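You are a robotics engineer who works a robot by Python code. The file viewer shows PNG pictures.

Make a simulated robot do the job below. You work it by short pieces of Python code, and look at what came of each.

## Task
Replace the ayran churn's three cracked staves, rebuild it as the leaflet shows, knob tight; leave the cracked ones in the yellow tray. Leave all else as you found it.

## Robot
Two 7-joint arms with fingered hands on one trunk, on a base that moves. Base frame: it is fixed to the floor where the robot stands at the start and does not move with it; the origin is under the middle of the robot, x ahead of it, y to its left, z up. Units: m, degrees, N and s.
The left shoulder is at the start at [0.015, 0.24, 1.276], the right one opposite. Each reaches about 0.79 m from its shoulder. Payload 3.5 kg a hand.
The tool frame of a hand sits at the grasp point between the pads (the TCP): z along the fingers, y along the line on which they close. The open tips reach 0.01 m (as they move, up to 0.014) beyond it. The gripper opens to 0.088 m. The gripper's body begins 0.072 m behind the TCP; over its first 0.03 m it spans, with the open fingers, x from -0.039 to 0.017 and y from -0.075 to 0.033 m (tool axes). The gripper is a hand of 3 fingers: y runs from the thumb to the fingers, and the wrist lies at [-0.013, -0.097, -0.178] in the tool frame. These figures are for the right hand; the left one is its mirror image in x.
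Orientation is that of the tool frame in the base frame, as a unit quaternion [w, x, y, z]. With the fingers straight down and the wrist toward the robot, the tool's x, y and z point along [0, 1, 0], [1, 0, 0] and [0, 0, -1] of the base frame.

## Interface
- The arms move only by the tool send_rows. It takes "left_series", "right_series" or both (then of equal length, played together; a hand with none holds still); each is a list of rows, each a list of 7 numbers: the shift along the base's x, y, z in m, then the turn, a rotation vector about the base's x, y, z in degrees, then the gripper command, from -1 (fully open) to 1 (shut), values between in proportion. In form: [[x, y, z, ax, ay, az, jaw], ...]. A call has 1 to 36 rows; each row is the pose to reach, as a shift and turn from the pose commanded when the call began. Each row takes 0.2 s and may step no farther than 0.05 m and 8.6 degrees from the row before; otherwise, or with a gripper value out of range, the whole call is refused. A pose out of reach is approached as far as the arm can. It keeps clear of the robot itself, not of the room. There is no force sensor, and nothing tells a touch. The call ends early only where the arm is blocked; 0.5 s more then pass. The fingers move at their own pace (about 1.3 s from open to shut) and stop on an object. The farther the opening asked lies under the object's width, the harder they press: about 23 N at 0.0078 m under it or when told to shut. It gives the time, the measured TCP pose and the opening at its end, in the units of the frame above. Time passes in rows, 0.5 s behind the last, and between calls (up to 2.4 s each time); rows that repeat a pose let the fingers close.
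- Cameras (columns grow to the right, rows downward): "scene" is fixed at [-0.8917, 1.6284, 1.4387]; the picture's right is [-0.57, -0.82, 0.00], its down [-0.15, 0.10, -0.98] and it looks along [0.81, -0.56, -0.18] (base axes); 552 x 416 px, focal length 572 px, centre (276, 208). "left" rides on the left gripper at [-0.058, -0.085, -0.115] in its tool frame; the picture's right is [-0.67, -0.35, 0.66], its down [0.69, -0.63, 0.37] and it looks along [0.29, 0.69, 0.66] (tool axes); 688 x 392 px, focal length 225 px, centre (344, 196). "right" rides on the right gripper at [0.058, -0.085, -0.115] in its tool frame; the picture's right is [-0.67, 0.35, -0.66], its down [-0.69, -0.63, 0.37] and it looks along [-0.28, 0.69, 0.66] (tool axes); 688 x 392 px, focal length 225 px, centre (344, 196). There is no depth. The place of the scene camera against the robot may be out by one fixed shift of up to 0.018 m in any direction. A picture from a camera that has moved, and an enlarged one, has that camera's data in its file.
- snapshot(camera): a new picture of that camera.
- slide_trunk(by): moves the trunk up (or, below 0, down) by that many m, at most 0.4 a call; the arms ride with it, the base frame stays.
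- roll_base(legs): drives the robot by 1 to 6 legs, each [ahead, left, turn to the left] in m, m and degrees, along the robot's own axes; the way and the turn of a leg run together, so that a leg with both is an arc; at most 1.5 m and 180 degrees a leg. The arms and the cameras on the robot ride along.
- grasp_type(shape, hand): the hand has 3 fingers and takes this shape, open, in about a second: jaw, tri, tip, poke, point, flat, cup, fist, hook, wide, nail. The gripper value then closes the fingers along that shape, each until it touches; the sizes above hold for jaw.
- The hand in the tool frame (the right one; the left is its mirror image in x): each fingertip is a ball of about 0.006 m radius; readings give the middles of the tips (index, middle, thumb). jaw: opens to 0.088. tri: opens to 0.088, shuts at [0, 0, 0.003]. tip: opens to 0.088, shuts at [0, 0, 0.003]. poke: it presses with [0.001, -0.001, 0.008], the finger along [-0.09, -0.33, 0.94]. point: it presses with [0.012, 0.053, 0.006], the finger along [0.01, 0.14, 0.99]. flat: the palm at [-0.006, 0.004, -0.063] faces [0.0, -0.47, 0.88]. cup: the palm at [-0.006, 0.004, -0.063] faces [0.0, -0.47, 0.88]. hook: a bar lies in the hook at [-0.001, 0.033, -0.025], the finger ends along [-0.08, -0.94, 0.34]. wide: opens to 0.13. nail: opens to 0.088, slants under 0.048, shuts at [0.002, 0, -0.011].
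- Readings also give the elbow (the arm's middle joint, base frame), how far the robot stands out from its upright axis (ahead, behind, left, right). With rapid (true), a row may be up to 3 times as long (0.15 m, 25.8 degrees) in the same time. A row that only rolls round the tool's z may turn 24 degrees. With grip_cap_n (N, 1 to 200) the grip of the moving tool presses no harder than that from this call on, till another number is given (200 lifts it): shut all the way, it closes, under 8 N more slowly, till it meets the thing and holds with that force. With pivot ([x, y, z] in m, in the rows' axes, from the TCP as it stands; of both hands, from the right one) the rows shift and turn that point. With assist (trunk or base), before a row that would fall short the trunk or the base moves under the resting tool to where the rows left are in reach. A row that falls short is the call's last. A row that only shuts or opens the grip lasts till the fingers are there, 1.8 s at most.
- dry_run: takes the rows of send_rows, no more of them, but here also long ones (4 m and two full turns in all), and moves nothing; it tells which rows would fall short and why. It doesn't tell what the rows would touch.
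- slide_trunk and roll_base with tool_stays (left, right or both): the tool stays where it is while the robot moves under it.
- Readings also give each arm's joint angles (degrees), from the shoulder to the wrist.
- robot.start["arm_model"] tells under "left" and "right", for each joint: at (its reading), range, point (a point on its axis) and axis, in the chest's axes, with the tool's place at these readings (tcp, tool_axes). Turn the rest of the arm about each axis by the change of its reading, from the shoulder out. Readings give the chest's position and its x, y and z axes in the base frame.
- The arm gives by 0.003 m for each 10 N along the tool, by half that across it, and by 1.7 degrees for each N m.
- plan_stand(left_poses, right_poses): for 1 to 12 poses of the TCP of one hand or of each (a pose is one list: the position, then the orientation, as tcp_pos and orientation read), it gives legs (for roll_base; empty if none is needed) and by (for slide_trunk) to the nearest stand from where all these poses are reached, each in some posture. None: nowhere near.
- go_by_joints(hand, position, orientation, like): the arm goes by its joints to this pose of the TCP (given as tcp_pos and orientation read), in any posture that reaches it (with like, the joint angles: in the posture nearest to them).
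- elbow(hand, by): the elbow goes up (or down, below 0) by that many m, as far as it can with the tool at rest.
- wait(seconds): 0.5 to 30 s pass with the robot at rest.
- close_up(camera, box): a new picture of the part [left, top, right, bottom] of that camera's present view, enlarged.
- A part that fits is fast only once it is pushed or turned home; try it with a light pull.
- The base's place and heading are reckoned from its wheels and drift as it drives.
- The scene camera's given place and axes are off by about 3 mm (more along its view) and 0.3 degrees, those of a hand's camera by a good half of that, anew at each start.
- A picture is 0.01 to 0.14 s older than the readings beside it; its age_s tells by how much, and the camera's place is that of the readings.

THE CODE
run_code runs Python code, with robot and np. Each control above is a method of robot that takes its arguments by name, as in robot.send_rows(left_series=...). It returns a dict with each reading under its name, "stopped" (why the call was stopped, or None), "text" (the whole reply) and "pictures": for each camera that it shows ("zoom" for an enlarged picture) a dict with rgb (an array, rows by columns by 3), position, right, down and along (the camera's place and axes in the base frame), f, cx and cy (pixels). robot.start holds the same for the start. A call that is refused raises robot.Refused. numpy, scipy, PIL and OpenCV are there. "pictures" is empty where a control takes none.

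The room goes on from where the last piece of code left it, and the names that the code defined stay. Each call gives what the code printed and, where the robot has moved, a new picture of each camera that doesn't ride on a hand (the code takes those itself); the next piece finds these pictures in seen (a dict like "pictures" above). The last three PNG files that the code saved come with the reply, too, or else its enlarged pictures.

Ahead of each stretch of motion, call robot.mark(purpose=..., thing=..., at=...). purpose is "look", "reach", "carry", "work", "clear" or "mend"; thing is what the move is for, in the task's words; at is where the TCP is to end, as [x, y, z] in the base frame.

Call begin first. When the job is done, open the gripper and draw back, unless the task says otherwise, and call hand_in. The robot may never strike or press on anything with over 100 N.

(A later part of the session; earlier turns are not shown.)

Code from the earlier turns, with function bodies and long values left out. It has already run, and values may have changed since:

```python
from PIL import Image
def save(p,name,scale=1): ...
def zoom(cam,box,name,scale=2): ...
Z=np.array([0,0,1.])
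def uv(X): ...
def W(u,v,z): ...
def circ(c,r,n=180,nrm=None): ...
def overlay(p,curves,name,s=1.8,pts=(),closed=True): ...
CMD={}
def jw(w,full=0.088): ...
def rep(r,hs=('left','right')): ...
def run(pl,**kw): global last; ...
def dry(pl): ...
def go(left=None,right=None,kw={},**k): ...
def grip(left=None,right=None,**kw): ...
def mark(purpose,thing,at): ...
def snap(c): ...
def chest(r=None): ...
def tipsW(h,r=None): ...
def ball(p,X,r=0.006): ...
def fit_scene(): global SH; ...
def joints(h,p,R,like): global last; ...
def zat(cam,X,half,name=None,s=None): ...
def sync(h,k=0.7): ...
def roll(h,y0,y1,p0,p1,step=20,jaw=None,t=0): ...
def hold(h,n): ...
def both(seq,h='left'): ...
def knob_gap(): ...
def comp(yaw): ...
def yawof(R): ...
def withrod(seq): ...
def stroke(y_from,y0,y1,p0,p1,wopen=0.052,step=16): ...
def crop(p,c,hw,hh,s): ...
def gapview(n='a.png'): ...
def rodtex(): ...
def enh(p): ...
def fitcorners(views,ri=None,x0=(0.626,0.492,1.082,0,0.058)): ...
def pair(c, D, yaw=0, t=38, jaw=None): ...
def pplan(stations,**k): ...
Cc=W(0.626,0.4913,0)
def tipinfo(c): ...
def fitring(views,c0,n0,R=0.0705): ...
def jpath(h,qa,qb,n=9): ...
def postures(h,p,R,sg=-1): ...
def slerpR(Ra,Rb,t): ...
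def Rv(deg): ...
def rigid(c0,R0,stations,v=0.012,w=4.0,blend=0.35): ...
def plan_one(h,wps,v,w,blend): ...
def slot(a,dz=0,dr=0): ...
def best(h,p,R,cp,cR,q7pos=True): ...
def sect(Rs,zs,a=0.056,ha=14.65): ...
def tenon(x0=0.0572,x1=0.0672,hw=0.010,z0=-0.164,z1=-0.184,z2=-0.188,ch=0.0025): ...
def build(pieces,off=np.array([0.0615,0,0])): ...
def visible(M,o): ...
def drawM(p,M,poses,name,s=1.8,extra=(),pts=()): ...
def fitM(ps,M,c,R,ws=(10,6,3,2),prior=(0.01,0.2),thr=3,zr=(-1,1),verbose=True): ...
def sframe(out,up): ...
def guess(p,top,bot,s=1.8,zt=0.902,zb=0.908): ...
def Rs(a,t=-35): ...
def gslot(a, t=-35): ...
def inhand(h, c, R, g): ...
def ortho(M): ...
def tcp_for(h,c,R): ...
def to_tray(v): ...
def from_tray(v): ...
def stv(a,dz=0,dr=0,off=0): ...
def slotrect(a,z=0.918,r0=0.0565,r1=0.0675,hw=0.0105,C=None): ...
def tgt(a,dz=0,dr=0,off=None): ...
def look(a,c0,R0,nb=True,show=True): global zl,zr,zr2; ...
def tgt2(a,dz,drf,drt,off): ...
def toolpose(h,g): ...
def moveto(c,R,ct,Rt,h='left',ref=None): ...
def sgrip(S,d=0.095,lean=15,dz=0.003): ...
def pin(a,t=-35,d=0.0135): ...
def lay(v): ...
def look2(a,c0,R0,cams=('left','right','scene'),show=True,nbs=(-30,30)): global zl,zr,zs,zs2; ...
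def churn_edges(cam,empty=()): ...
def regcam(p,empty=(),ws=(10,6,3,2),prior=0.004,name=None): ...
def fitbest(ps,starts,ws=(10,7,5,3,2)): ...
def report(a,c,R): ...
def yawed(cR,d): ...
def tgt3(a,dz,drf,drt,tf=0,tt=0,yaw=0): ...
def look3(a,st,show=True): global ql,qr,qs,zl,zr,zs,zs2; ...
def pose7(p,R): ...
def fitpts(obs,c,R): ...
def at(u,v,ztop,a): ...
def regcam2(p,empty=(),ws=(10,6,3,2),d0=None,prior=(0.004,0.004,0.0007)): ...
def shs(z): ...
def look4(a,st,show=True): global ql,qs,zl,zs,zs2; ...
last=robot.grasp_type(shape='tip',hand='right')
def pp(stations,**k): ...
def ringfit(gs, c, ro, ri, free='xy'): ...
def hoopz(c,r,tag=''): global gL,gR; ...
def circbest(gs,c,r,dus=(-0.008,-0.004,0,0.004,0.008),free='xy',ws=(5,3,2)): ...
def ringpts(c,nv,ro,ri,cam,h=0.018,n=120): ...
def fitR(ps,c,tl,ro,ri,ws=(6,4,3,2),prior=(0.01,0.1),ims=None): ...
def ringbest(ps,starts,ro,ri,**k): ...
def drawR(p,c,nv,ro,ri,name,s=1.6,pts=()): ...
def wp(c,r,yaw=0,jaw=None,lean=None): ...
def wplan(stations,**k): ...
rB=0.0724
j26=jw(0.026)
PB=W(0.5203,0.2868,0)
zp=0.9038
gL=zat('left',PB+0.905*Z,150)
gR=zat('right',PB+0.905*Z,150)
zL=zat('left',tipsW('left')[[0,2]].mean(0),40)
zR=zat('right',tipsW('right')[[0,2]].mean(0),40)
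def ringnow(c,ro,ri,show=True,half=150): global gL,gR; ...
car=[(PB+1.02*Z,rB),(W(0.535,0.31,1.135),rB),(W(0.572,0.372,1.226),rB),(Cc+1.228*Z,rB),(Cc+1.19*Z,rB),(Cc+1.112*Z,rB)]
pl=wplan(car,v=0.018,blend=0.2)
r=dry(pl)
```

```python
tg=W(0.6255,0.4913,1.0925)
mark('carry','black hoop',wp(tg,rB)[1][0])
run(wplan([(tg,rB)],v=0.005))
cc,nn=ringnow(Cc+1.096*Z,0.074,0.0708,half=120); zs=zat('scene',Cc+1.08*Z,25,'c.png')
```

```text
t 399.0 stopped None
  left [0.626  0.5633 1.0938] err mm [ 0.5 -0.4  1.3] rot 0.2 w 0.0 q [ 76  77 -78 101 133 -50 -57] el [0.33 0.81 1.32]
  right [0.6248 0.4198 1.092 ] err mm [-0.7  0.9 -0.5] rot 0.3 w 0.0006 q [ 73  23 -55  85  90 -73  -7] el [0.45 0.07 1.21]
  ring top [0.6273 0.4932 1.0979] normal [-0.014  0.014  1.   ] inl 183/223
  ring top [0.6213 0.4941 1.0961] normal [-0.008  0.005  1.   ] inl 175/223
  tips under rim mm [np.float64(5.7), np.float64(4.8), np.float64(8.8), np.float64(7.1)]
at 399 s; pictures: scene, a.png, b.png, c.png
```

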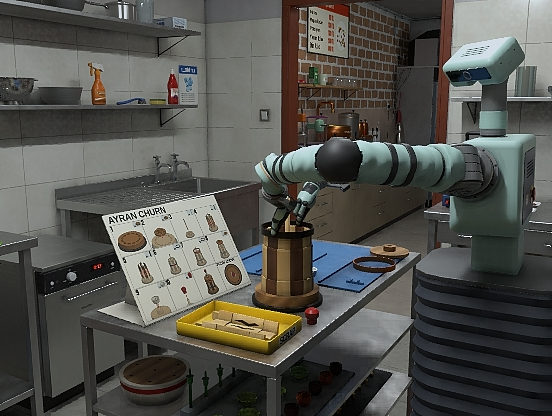

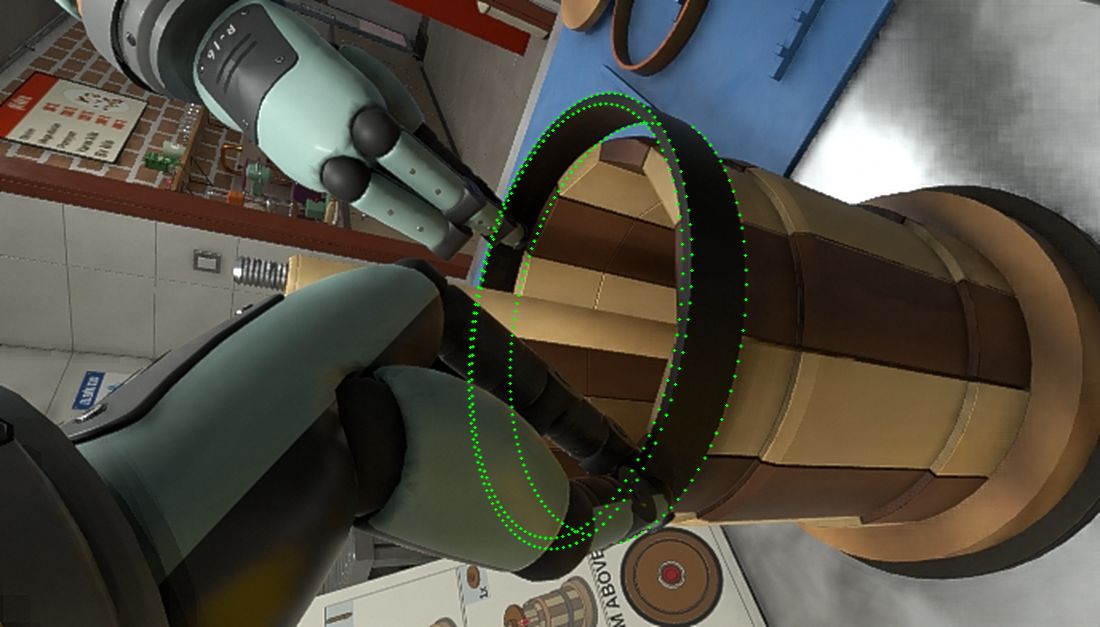

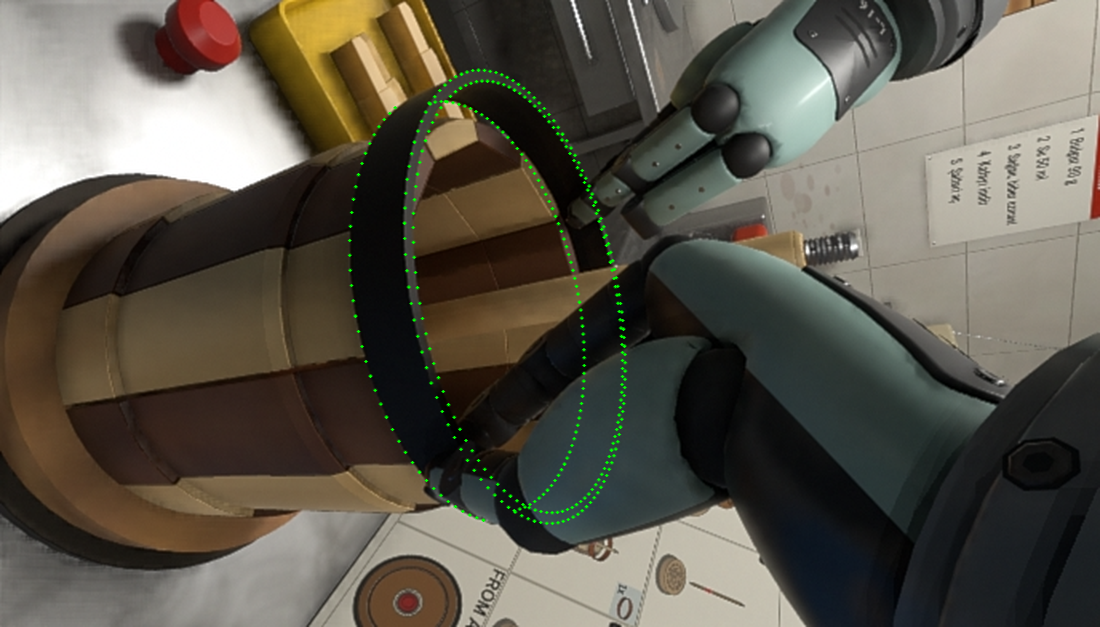

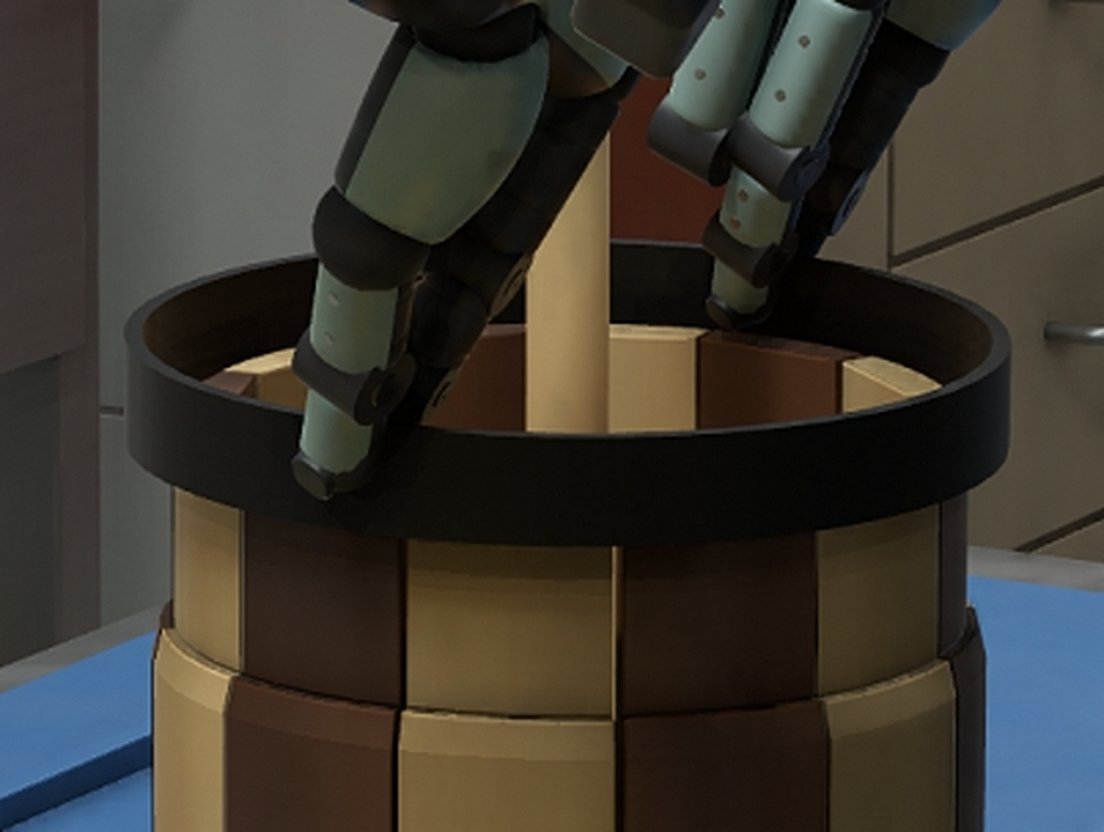

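```python
mark('clear','black hoop',CMD['right'][0])
grip(left=jw(0.018),right=jw(0.018))
zs=zat('scene',Cc+1.01*Z,45,'c.png'); gL=zat('left',Cc+1.0*Z,120,'a.png'); gR=zat('right',Cc+1.0*Z,120,'b.png')
```

```text
t 400.7 stopped None
  left [0.6258 0.5633 1.0941] err mm [ 0.3 -0.4  1.6] rot 0.2 w 0.0195 q [ 76  77 -78 101 133 -51 -57] el [0.33 0.81 1.32]
  right [0.6248 0.4196 1.0925] err mm [-0.7  0.7  0. ] rot 0.3 w 0.0182 q [ 73  23 -55  85  90 -73  -7] el [0.45 0.07 1.21]
at 401 s; pictures: scene, c.png, a.png, b.png
```

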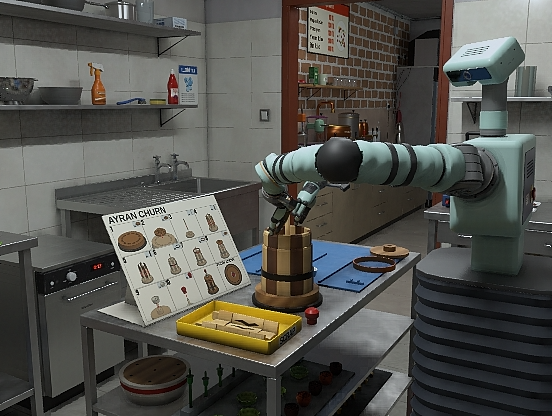

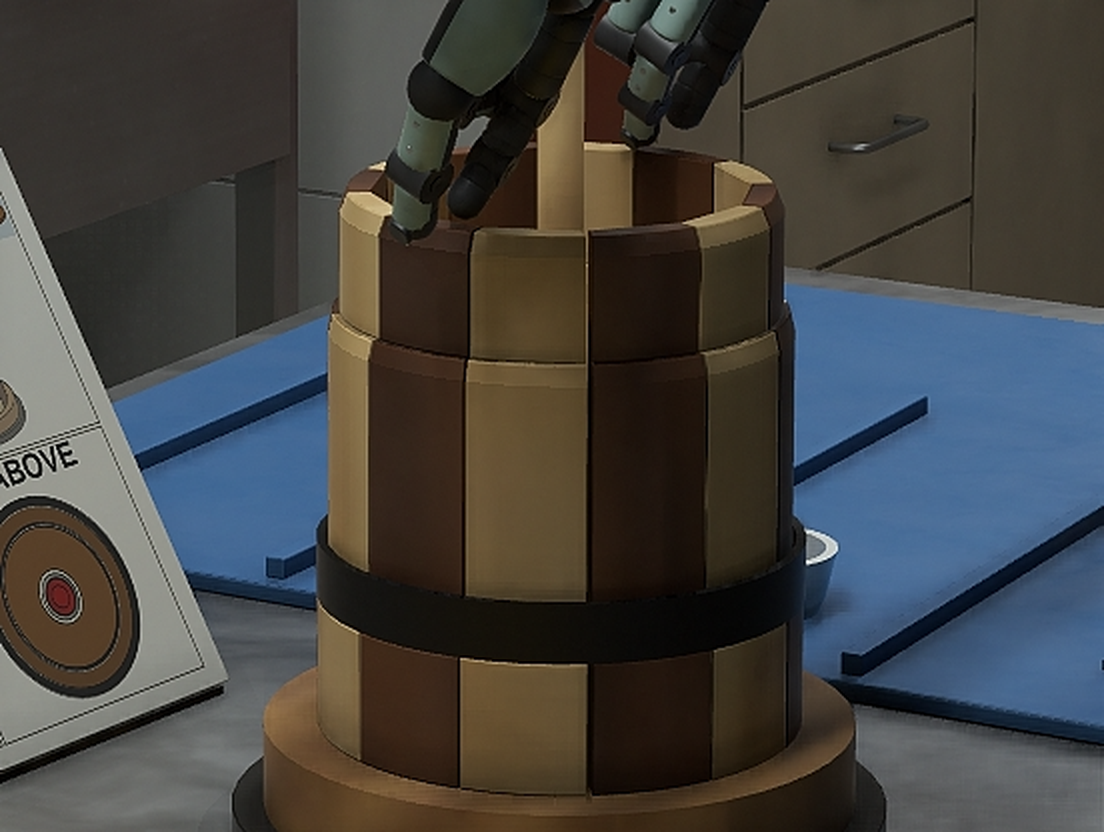

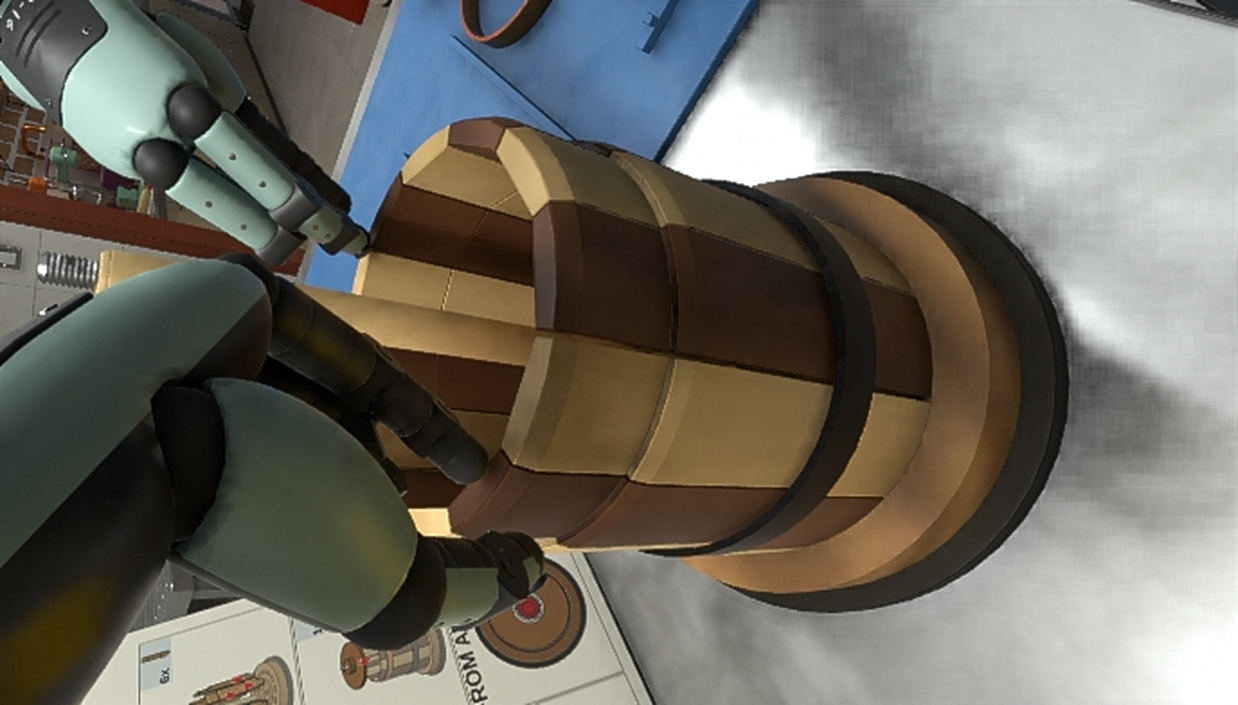

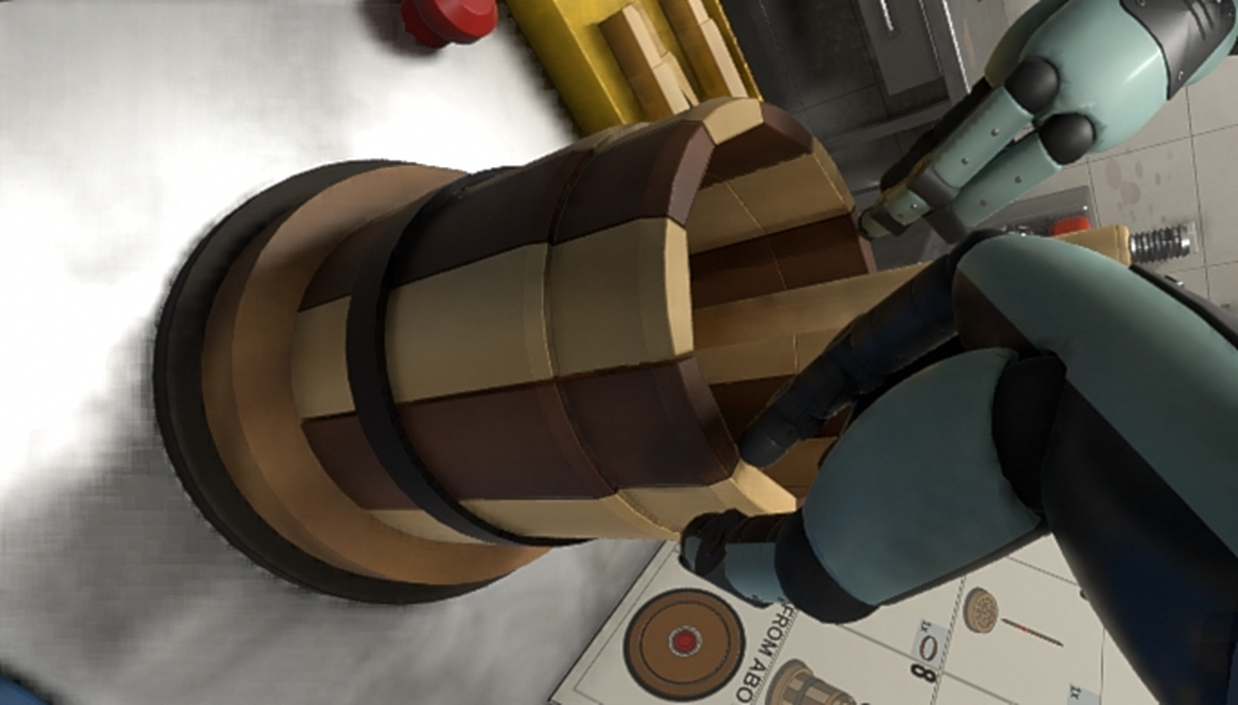

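```python
import linecache
ks=sorted([int(k[4:]) for k in linecache.cache if k.startswith('code') and k[4:].isdigit()])
print(ks[-12:])
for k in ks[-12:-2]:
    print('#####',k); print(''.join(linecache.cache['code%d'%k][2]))
z=zat('scene',Cc+Z*1.04,60,'a.png')
p=snap('scene'); save(p,'b.png',2)
```

```text
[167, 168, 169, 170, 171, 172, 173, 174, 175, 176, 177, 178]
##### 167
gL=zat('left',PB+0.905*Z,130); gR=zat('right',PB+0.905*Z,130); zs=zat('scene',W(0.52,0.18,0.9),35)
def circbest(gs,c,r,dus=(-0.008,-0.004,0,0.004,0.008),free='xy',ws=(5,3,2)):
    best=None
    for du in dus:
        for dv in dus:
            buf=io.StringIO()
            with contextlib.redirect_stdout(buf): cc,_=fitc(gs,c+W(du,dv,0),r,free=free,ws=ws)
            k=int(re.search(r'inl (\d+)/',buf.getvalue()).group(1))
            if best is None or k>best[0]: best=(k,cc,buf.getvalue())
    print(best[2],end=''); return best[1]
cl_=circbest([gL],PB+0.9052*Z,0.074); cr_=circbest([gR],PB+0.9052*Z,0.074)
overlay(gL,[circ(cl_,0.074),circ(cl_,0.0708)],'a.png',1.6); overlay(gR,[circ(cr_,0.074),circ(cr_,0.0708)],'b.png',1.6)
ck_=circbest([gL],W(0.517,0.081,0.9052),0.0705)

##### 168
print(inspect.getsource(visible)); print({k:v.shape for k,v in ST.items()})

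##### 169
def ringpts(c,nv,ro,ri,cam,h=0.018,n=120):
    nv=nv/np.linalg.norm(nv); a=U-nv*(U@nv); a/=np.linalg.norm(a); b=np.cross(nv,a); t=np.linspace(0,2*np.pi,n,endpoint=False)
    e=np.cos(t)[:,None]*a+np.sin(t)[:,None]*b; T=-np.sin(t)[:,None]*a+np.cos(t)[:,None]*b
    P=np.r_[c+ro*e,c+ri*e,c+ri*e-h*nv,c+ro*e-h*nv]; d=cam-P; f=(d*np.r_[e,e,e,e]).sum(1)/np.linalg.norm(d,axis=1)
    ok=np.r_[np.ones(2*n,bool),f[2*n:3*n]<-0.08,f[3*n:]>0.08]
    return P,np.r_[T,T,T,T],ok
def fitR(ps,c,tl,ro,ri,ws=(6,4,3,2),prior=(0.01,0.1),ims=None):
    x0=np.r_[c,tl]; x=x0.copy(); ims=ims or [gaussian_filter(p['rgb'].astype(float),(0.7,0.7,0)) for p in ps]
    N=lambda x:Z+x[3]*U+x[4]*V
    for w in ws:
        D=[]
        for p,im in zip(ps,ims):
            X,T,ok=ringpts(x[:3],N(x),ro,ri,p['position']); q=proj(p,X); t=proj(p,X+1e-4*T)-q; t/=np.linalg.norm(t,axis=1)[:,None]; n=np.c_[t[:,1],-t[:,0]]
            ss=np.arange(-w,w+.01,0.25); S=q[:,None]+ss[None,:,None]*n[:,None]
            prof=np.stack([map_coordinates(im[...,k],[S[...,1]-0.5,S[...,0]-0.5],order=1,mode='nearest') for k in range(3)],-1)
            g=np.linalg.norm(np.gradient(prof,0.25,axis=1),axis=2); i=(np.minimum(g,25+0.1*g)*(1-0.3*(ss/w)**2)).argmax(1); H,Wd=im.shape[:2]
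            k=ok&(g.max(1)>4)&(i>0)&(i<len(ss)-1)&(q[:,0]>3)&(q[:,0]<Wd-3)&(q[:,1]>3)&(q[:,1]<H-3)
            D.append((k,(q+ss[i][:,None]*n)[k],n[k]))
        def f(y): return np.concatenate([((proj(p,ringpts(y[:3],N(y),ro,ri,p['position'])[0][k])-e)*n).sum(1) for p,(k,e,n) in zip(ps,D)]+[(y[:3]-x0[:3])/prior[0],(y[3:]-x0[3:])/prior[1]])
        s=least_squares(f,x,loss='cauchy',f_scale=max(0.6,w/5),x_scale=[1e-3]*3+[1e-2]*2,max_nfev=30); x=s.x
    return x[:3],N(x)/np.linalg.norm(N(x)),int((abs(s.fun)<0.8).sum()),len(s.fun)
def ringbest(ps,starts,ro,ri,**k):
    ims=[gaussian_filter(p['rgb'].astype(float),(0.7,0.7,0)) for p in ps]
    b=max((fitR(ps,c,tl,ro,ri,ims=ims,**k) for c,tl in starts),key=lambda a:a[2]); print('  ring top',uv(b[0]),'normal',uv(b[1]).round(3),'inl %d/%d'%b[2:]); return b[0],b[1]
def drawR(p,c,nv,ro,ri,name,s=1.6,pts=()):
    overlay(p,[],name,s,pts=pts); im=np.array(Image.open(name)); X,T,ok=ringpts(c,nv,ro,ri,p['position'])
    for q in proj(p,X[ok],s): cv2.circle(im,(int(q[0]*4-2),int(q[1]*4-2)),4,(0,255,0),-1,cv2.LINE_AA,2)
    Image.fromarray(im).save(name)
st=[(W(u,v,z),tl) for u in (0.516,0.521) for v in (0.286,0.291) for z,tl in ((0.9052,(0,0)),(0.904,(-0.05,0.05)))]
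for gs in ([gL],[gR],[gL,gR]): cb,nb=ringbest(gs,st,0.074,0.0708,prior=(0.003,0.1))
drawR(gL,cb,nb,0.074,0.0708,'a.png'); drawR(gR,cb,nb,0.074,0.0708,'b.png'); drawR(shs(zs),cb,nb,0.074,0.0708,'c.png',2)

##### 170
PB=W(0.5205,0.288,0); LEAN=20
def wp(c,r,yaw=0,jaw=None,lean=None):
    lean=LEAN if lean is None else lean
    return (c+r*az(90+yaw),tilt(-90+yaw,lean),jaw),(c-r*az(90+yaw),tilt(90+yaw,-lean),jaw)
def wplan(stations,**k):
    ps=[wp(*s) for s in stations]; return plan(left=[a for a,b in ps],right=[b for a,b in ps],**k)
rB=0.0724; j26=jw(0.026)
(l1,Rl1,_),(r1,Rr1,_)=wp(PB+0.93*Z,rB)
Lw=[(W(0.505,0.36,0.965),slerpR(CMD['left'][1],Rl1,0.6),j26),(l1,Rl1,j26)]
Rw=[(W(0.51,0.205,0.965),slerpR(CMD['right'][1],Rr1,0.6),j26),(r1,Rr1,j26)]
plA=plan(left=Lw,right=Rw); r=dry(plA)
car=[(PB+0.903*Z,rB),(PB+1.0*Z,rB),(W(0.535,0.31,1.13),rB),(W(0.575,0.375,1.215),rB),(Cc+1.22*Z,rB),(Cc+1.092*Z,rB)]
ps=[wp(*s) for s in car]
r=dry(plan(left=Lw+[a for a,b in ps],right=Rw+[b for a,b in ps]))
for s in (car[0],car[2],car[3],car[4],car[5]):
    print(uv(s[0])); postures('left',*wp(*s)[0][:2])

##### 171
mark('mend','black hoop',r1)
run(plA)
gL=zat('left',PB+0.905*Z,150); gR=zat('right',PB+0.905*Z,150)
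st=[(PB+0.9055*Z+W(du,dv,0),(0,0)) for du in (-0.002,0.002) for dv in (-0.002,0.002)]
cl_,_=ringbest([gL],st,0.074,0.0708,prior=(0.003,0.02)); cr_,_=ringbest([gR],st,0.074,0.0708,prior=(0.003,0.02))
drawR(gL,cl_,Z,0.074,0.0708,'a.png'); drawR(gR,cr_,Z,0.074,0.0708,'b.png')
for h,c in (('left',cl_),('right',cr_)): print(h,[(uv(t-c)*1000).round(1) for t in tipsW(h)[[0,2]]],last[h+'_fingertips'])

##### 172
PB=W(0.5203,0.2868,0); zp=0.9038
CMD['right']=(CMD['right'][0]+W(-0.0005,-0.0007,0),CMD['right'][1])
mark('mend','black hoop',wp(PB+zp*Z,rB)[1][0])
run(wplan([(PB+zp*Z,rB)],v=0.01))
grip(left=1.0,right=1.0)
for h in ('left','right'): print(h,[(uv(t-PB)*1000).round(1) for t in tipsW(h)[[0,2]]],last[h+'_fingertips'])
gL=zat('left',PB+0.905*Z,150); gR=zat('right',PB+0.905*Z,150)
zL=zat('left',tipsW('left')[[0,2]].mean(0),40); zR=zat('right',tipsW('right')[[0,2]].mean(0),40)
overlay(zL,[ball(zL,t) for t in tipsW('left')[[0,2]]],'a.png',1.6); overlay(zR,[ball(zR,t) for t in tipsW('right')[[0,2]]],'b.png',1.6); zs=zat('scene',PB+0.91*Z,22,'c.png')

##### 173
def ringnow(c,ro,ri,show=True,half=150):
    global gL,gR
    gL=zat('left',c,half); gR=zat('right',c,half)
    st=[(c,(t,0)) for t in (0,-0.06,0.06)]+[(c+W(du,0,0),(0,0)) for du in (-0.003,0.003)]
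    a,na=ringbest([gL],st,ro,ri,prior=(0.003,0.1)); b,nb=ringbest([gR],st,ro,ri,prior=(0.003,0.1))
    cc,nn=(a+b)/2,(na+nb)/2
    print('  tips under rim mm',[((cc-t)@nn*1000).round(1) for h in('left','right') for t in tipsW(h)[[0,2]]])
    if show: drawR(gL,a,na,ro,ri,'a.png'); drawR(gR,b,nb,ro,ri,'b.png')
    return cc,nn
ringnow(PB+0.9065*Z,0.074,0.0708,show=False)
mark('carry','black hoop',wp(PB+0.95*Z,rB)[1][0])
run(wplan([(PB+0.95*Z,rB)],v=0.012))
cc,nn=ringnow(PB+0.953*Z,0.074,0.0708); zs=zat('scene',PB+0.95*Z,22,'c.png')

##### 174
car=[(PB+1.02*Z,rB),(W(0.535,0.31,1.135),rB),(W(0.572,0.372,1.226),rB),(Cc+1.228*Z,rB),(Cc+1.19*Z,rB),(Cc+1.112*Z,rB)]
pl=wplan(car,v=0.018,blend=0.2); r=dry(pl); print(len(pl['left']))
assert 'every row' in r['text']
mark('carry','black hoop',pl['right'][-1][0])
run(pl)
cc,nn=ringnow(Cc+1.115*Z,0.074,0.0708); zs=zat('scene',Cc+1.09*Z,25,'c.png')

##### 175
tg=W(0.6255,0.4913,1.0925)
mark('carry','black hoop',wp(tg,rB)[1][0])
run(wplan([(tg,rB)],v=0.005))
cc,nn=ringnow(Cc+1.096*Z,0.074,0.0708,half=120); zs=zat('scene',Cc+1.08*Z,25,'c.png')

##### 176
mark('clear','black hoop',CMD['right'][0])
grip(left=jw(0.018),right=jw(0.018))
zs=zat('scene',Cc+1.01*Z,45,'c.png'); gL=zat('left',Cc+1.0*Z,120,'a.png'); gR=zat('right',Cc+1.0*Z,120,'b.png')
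at 401 s; pictures: a.png, b.png
```

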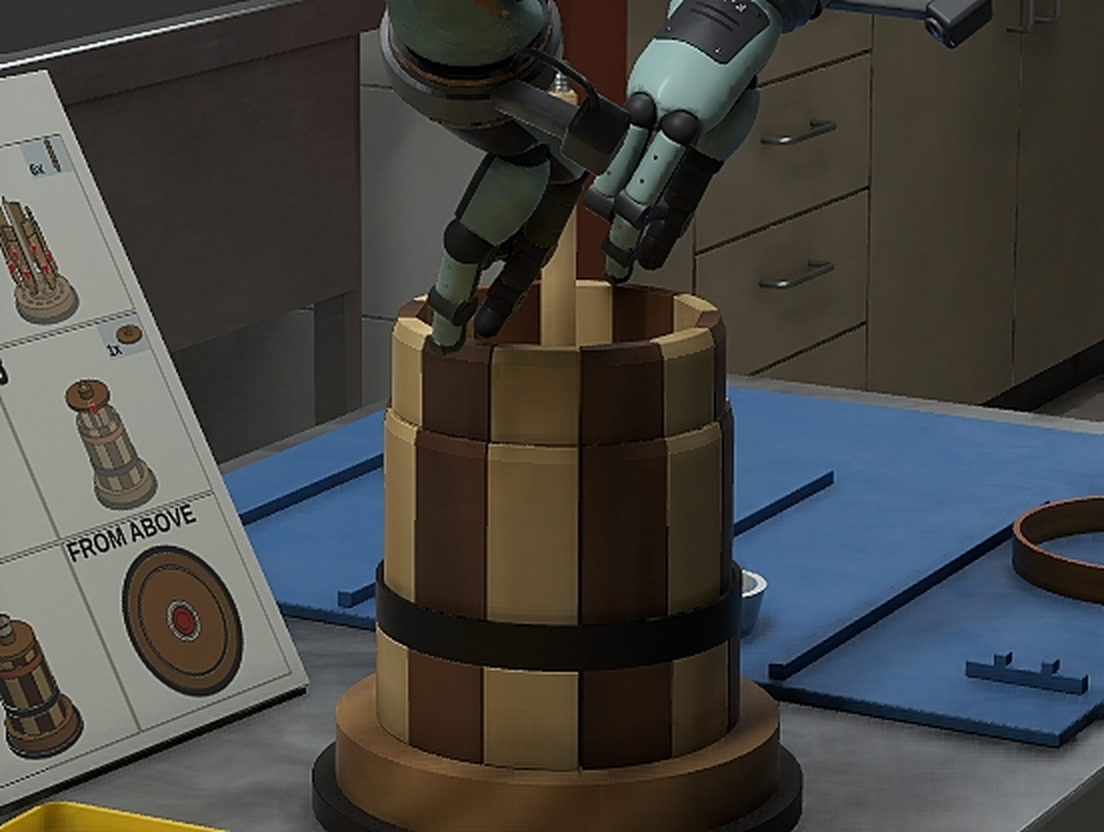

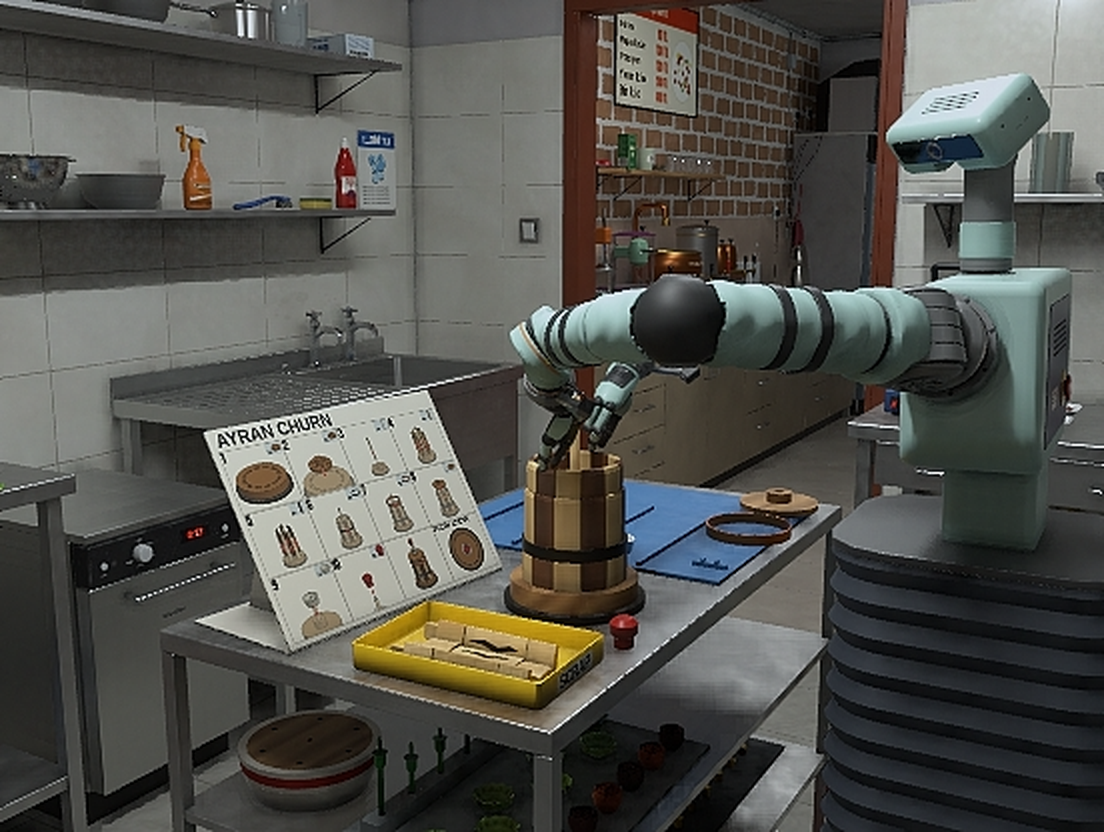

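```python
cands=[(k,v.get('cam'),v['rgb'].shape,round(float(v['f']))) for k,v in globals().items() if isinstance(v,dict) and 'rgb' in v and 'position' in v and np.linalg.norm(np.array(v['position'])-np.array([-0.8917,1.6284,1.4387]))<0.2]
print(cands)
p0=robot.start['pictures']['scene']; p1=snap('scene')
box=(240,215,335,320)
a=Image.fromarray(p0['rgb']).crop(box).resize((95*7,105*7),Image.BICUBIC); b=Image.fromarray(p1['rgb']).crop(box).resize((95*7,105*7),Image.BICUBIC)
im=Image.new('RGB',(95*14,105*7)); im.paste(a,(0,0)); im.paste(b,(95*7,0)); im.save('a.png')
zs=zat('scene',Cc+0.97*Z,35)
overlay(shs(zs),[circ(Cc+0.977*Z,0.074),circ(Cc+0.959*Z,0.074)],'b.png',2)
```

```text
[('z', 'scene', (416, 552, 3), 1981), ('zA', None, (416, 552, 3), 1748), ('zB', None, (416, 552, 3), 3496), ('zC', None, (416, 552, 3), 2864), ('zD', None, (416, 552, 3), 3496), ('zE', None, (416, 552, 3), 2103), ('zF', None, (416, 552, 3), 3496), ('zS', None, (416, 552, 3), 876), ('p', None, (416, 552, 3), 572), ('pS0', None, (416, 552, 3), 572), ('z3', 'scene', (416, 552, 3), 8490), ('zz', None, (416, 552, 3), 3496), ('z5', 'scene', (416, 552, 3), 3392), ('z5a', 'scene', (416, 552, 3), 3392), ('z5p', 'scene', (416, 552, 3), 3392), ('zk', 'scene', (416, 552, 3), 3392), ('zk2', 'scene', (416, 552, 3), 3392), ('m1', 'scene', (416, 552, 3), 1696), ('m2', 'scene', (416, 552, 3), 2642), ('zs', 'scene', (416, 552, 3), 2642), ('zs2', 'scene', (416, 552, 3), 8490), ('zt', 'scene', (416, 552, 3), 2972), ('qs', 'scene', (416, 552, 3), 2830)]
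at 401 s; pictures: a.png, b.png
```

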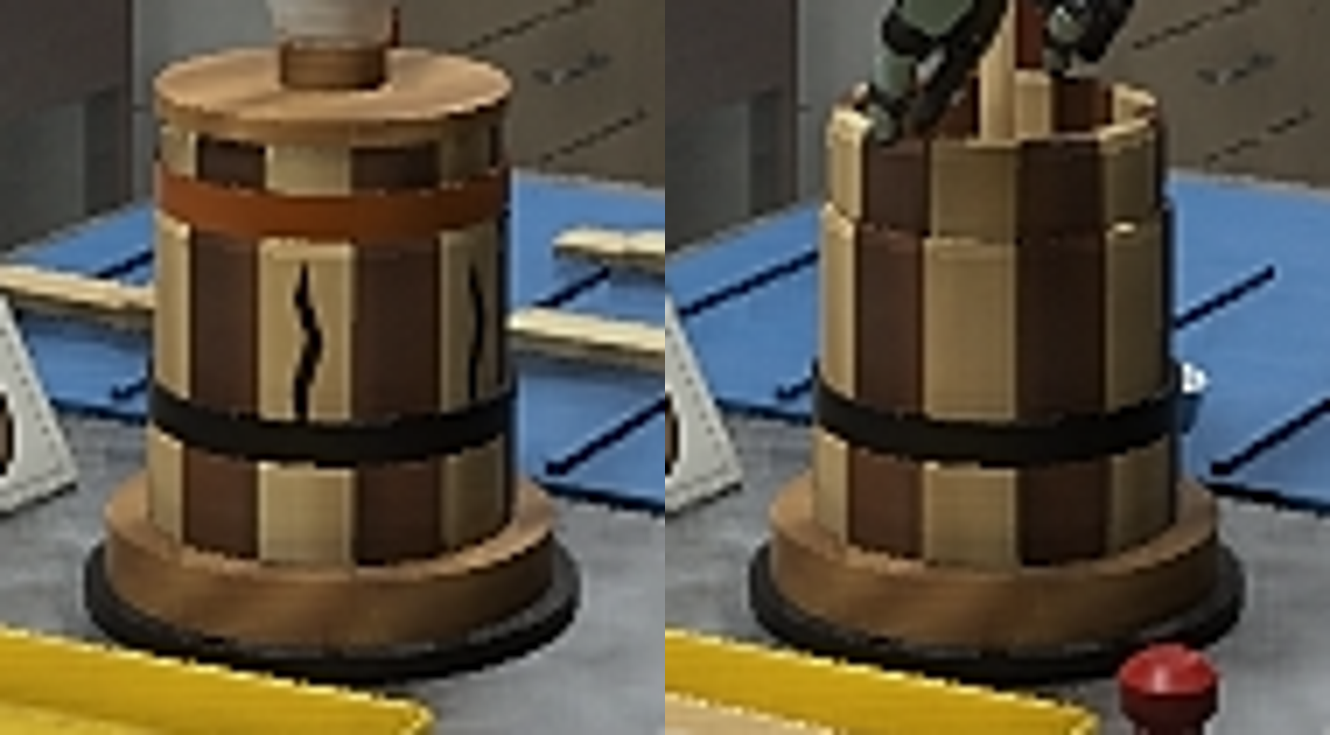

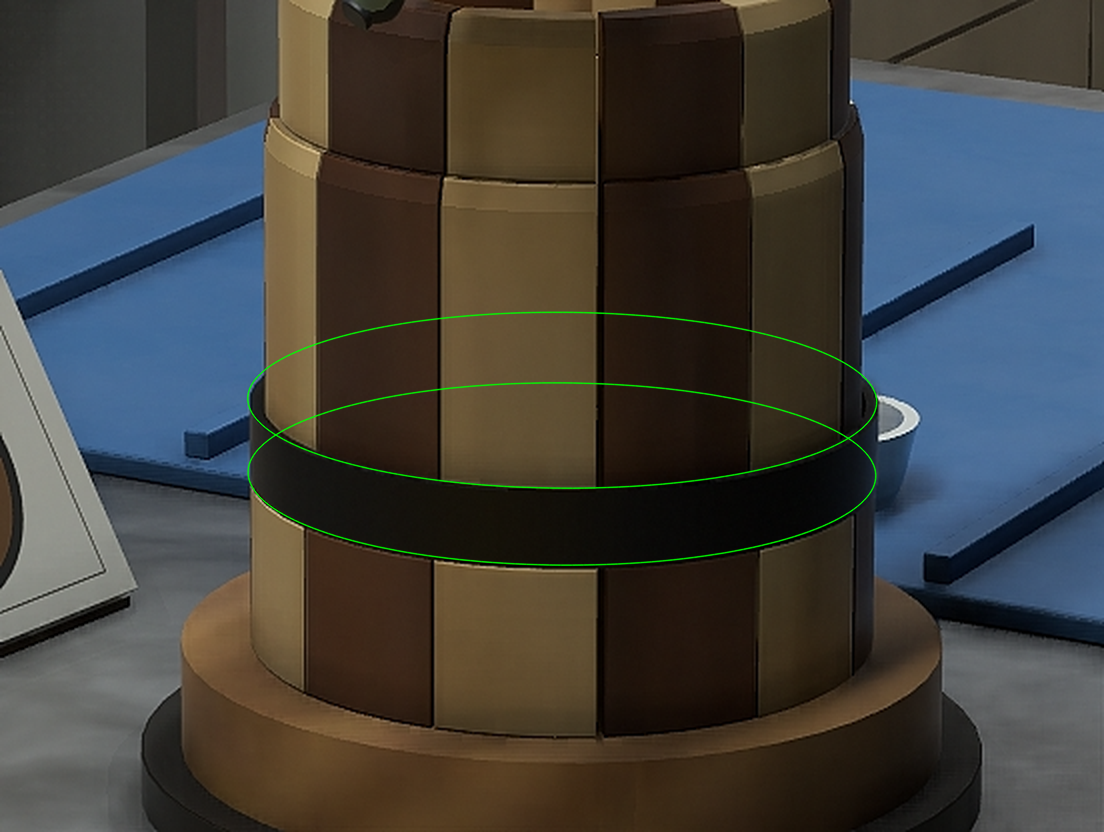

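```python
zoom('scene',[100,190,260,330],'a.png',2.2)
ims=[Image.fromarray(globals()[k]['rgb']) for k in ['zA','zB','zC','zD','zE','zF']]
im=Image.new('RGB',(552*3,416*2))
for i,x in enumerate(ims): im.paste(x,(552*(i%3),416*(i//3)))
im.save('b.png')
```

```text
at 401 s; pictures: a.png, b.png
```

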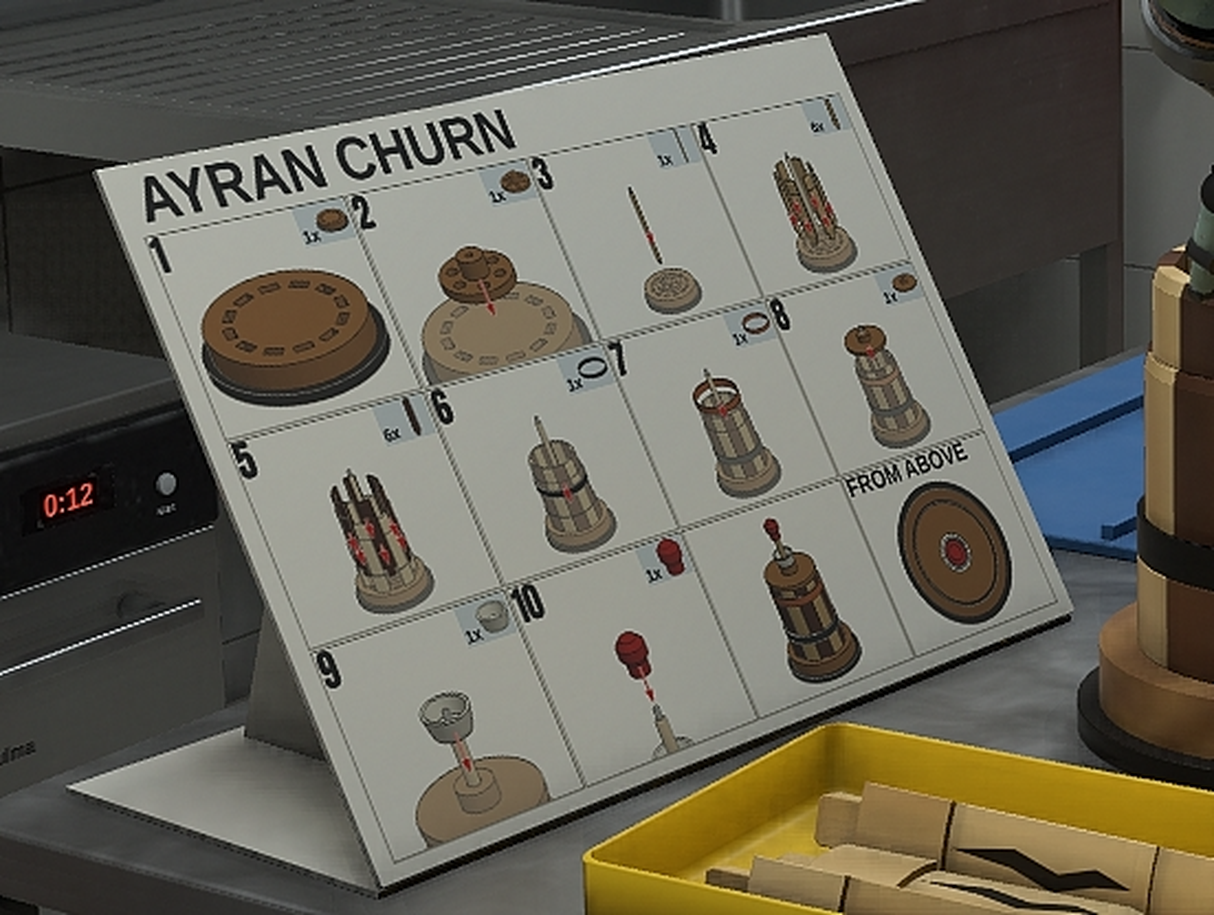

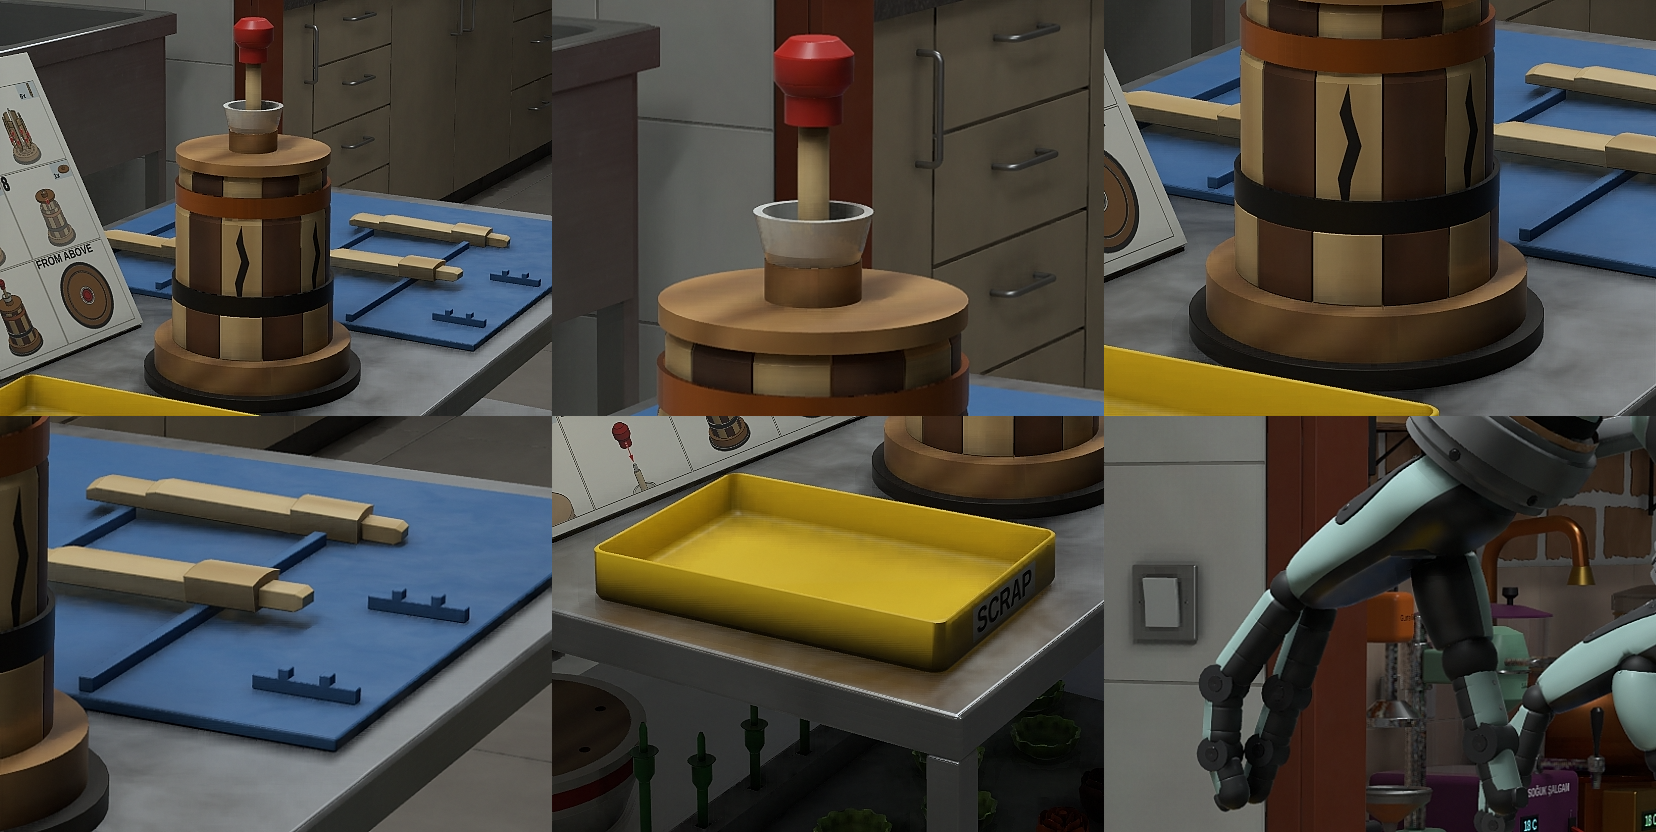

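```python
PK=W(0.516,0.082,0); rK=0.069
for yaw in (0,8,15):
    st=[(Cc+1.118*Z,rB,0,j26),(W(0.555,0.475,1.128),rB,0,j26),(W(0.535,0.33,1.118),rK,yaw*0.3,j26),(W(0.516,0.10,0.985),rK,yaw,j26),(PK+0.93*Z,rK,yaw,j26),(PK+0.904*Z,rK,yaw,j26)]
    pl=wplan(st); print('yaw',yaw); r=dry(pl)
    for h,i in (('left',0),('right',1)):
        print(h); postures(h,*wp(PK+0.904*Z,rK,yaw)[i][:2])
```

```text
yaw 0
dry 16 every row is in reach
left fingertips at the last pose, as now bent (base frame): [[0.406, 0.347, 0.901], [0.391, 0.358, 0.945], [0.392, 0.375, 0.902]]
right fingertips at the last pose, as now bent (base frame): [[0.453, 0.251, 0.901], [0.453, 0.232, 0.945], [0.466, 0.224, 0.902]]
left
   [ 26 -18 -34  78  37 -79 -29] m5 [0.27 0.45 1.02]
   [ 46   0 -59  79  50 -66  -5] m23 [0.36 0.52 1.06]
   [ 57   5 -72  79  54 -57   5] m28 [0.4  0.53 1.1 ]
   [ 64   7 -81  79  55 -50  13] m30 [0.42 0.53 1.14]
   [ 75   8 -93  80  55 -40  24] m30 [0.44 0.51 1.18]
   [  84    6 -103   79   51  -32   35] m29 [0.45 0.49 1.22]
   [  92    4 -113   79   45  -25   50] m26 [0.45 0.47 1.26]
   [ 100   -1 -122   79   29  -19   75] m22 [0.44 0.44 1.29]
   [ 111   -9 -135   78   -7  -17  128] m11 [0.41 0.39 1.32]
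right
   [  12    8   30  102  101 -140  -52] m23 [0.22 0.04 0.99]
   [   5   30    9  101  102 -107  -59] m42 [ 0.19 -0.06  1.02]
   [  4  42  -2 101 104 -90 -62] m43 [ 0.18 -0.11  1.05]
   [  69  -14  111  103   31 -156 -109] m8 [0.41 0.19 1.14]
   [  76  -11  121  102   14 -144 -125] m11 [0.42 0.19 1.17]
   [  83   -7  131  102   -2 -133 -139] m16 [0.44 0.17 1.2 ]
   [ 34  80 -64 103 129 -35 -89] m35 [ 0.25 -0.19  1.23]
   [  51   82  -87  103  143  -27 -103] m20 [ 0.27 -0.19  1.26]
   [  82   77 -130  102 -158  -22 -155] m5 [ 0.33 -0.16  1.32]
yaw 8
dry 17 every row is in reach
left fingertips at the last pose, as now bent (base frame): [[0.4, 0.343, 0.901], [0.383, 0.352, 0.945], [0.382, 0.369, 0.902]]
right fingertips at the last pose, as now bent (base frame): [[0.46, 0.255, 0.901], [0.462, 0.236, 0.945], [0.476, 0.23, 0.902]]
left
   [ 24 -18 -38  81  29 -78 -18] m5 [0.26 0.45 1.02]
   [ 42  -2 -59  82  41 -71   6] m20 [0.35 0.51 1.05]
   [ 51   3 -69  82  45 -65  16] m25 [0.38 0.52 1.08]
   [ 60   5 -77  82  47 -60  25] m28 [0.41 0.52 1.11]
   [ 68   6 -86  82  48 -54  33] m29 [0.43 0.52 1.15]
   [ 75   6 -94  82  48 -48  42] m29 [0.44 0.51 1.18]
   [  85    5 -104   82   46  -41   54] m27 [0.45 0.49 1.22]
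   [  95    1 -115   82   41  -34   69] m24 [0.45 0.46 1.26]
   [ 106   -6 -127   81   27  -26   97] m17 [0.43 0.41 1.3 ]
right
   [  13   14   24   96  106 -139  -56] m25 [0.23 0.01 1.  ]
   [   9   33    6   96  108 -110  -64] m48 [ 0.21 -0.07  1.03]
   [  9  45  -6  96 111 -93 -69] m48 [ 0.21 -0.12  1.07]
   [  70  -12  111   97   28 -158 -112] m6 [0.41 0.18 1.14]
   [ 21  70 -40  96 124 -58 -84] m39 [ 0.24 -0.18  1.17]
   [  84   -3  133   97  -12 -129 -146] m14 [0.45 0.16 1.21]
   [  50   79  -83   97  148  -38 -107] m16 [ 0.28 -0.18  1.25]
   [  86   72 -136   96 -156  -31 -155] m8 [ 0.35 -0.14  1.32]
yaw 15
dry 17 every row is in reach
left fingertips at the last pose, as now bent (base frame): [[0.394, 0.339, 0.901], [0.377, 0.347, 0.945], [0.374, 0.363, 0.902]]
right fingertips at the last pose, as now bent (base frame): [[0.465, 0.259, 0.901], [0.47, 0.241, 0.945], [0.484, 0.236, 0.902]]
left
   [ 23 -17 -42  82  23 -78  -7] m5 [0.26 0.45 1.02]
   [ 42  -3 -61  83  36 -74  18] m19 [0.34 0.5  1.05]
   [ 51   1 -71  83  40 -70  29] m24 [0.38 0.51 1.08]
   [ 59   3 -78  83  43 -66  37] m26 [0.4  0.51 1.11]
   [ 70   5 -89  83  45 -59  49] m27 [0.43 0.5  1.16]
   [ 79   4 -98  83  46 -54  57] m27 [0.44 0.49 1.19]
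   [  87    2 -106   83   45  -48   67] m25 [0.45 0.47 1.23]
   [  95   -1 -114   83   43  -42   77] m22 [0.44 0.45 1.26]
   [ 104   -5 -123   83   39  -36   92] m17 [0.43 0.42 1.29]
   [ 116  -14 -134   82   26  -28  120] m8 [0.39 0.37 1.33]
right
   [  19   10   30   91  114 -157  -51] m6 [0.26 0.03 1.  ]
   [  13   34    4   91  112 -114  -68] m49 [ 0.23 -0.08  1.04]
   [ 13  47 -10  91 116 -96 -74] m47 [ 0.23 -0.12  1.08]
   [  70  -10  110   92   25 -159 -115] m5 [0.42 0.17 1.14]
   [ 29  70 -48  92 132 -62 -92] m31 [ 0.26 -0.18  1.18]
   [  39   74  -64   92  140  -54 -100] m23 [ 0.28 -0.18  1.21]
   [  53   77  -85   92  152  -46 -112] m11 [ 0.3  -0.17  1.25]
   [  87   68 -138   91 -156  -39 -154] m8 [ 0.37 -0.13  1.32]
at 401 s; pictures: scene
```

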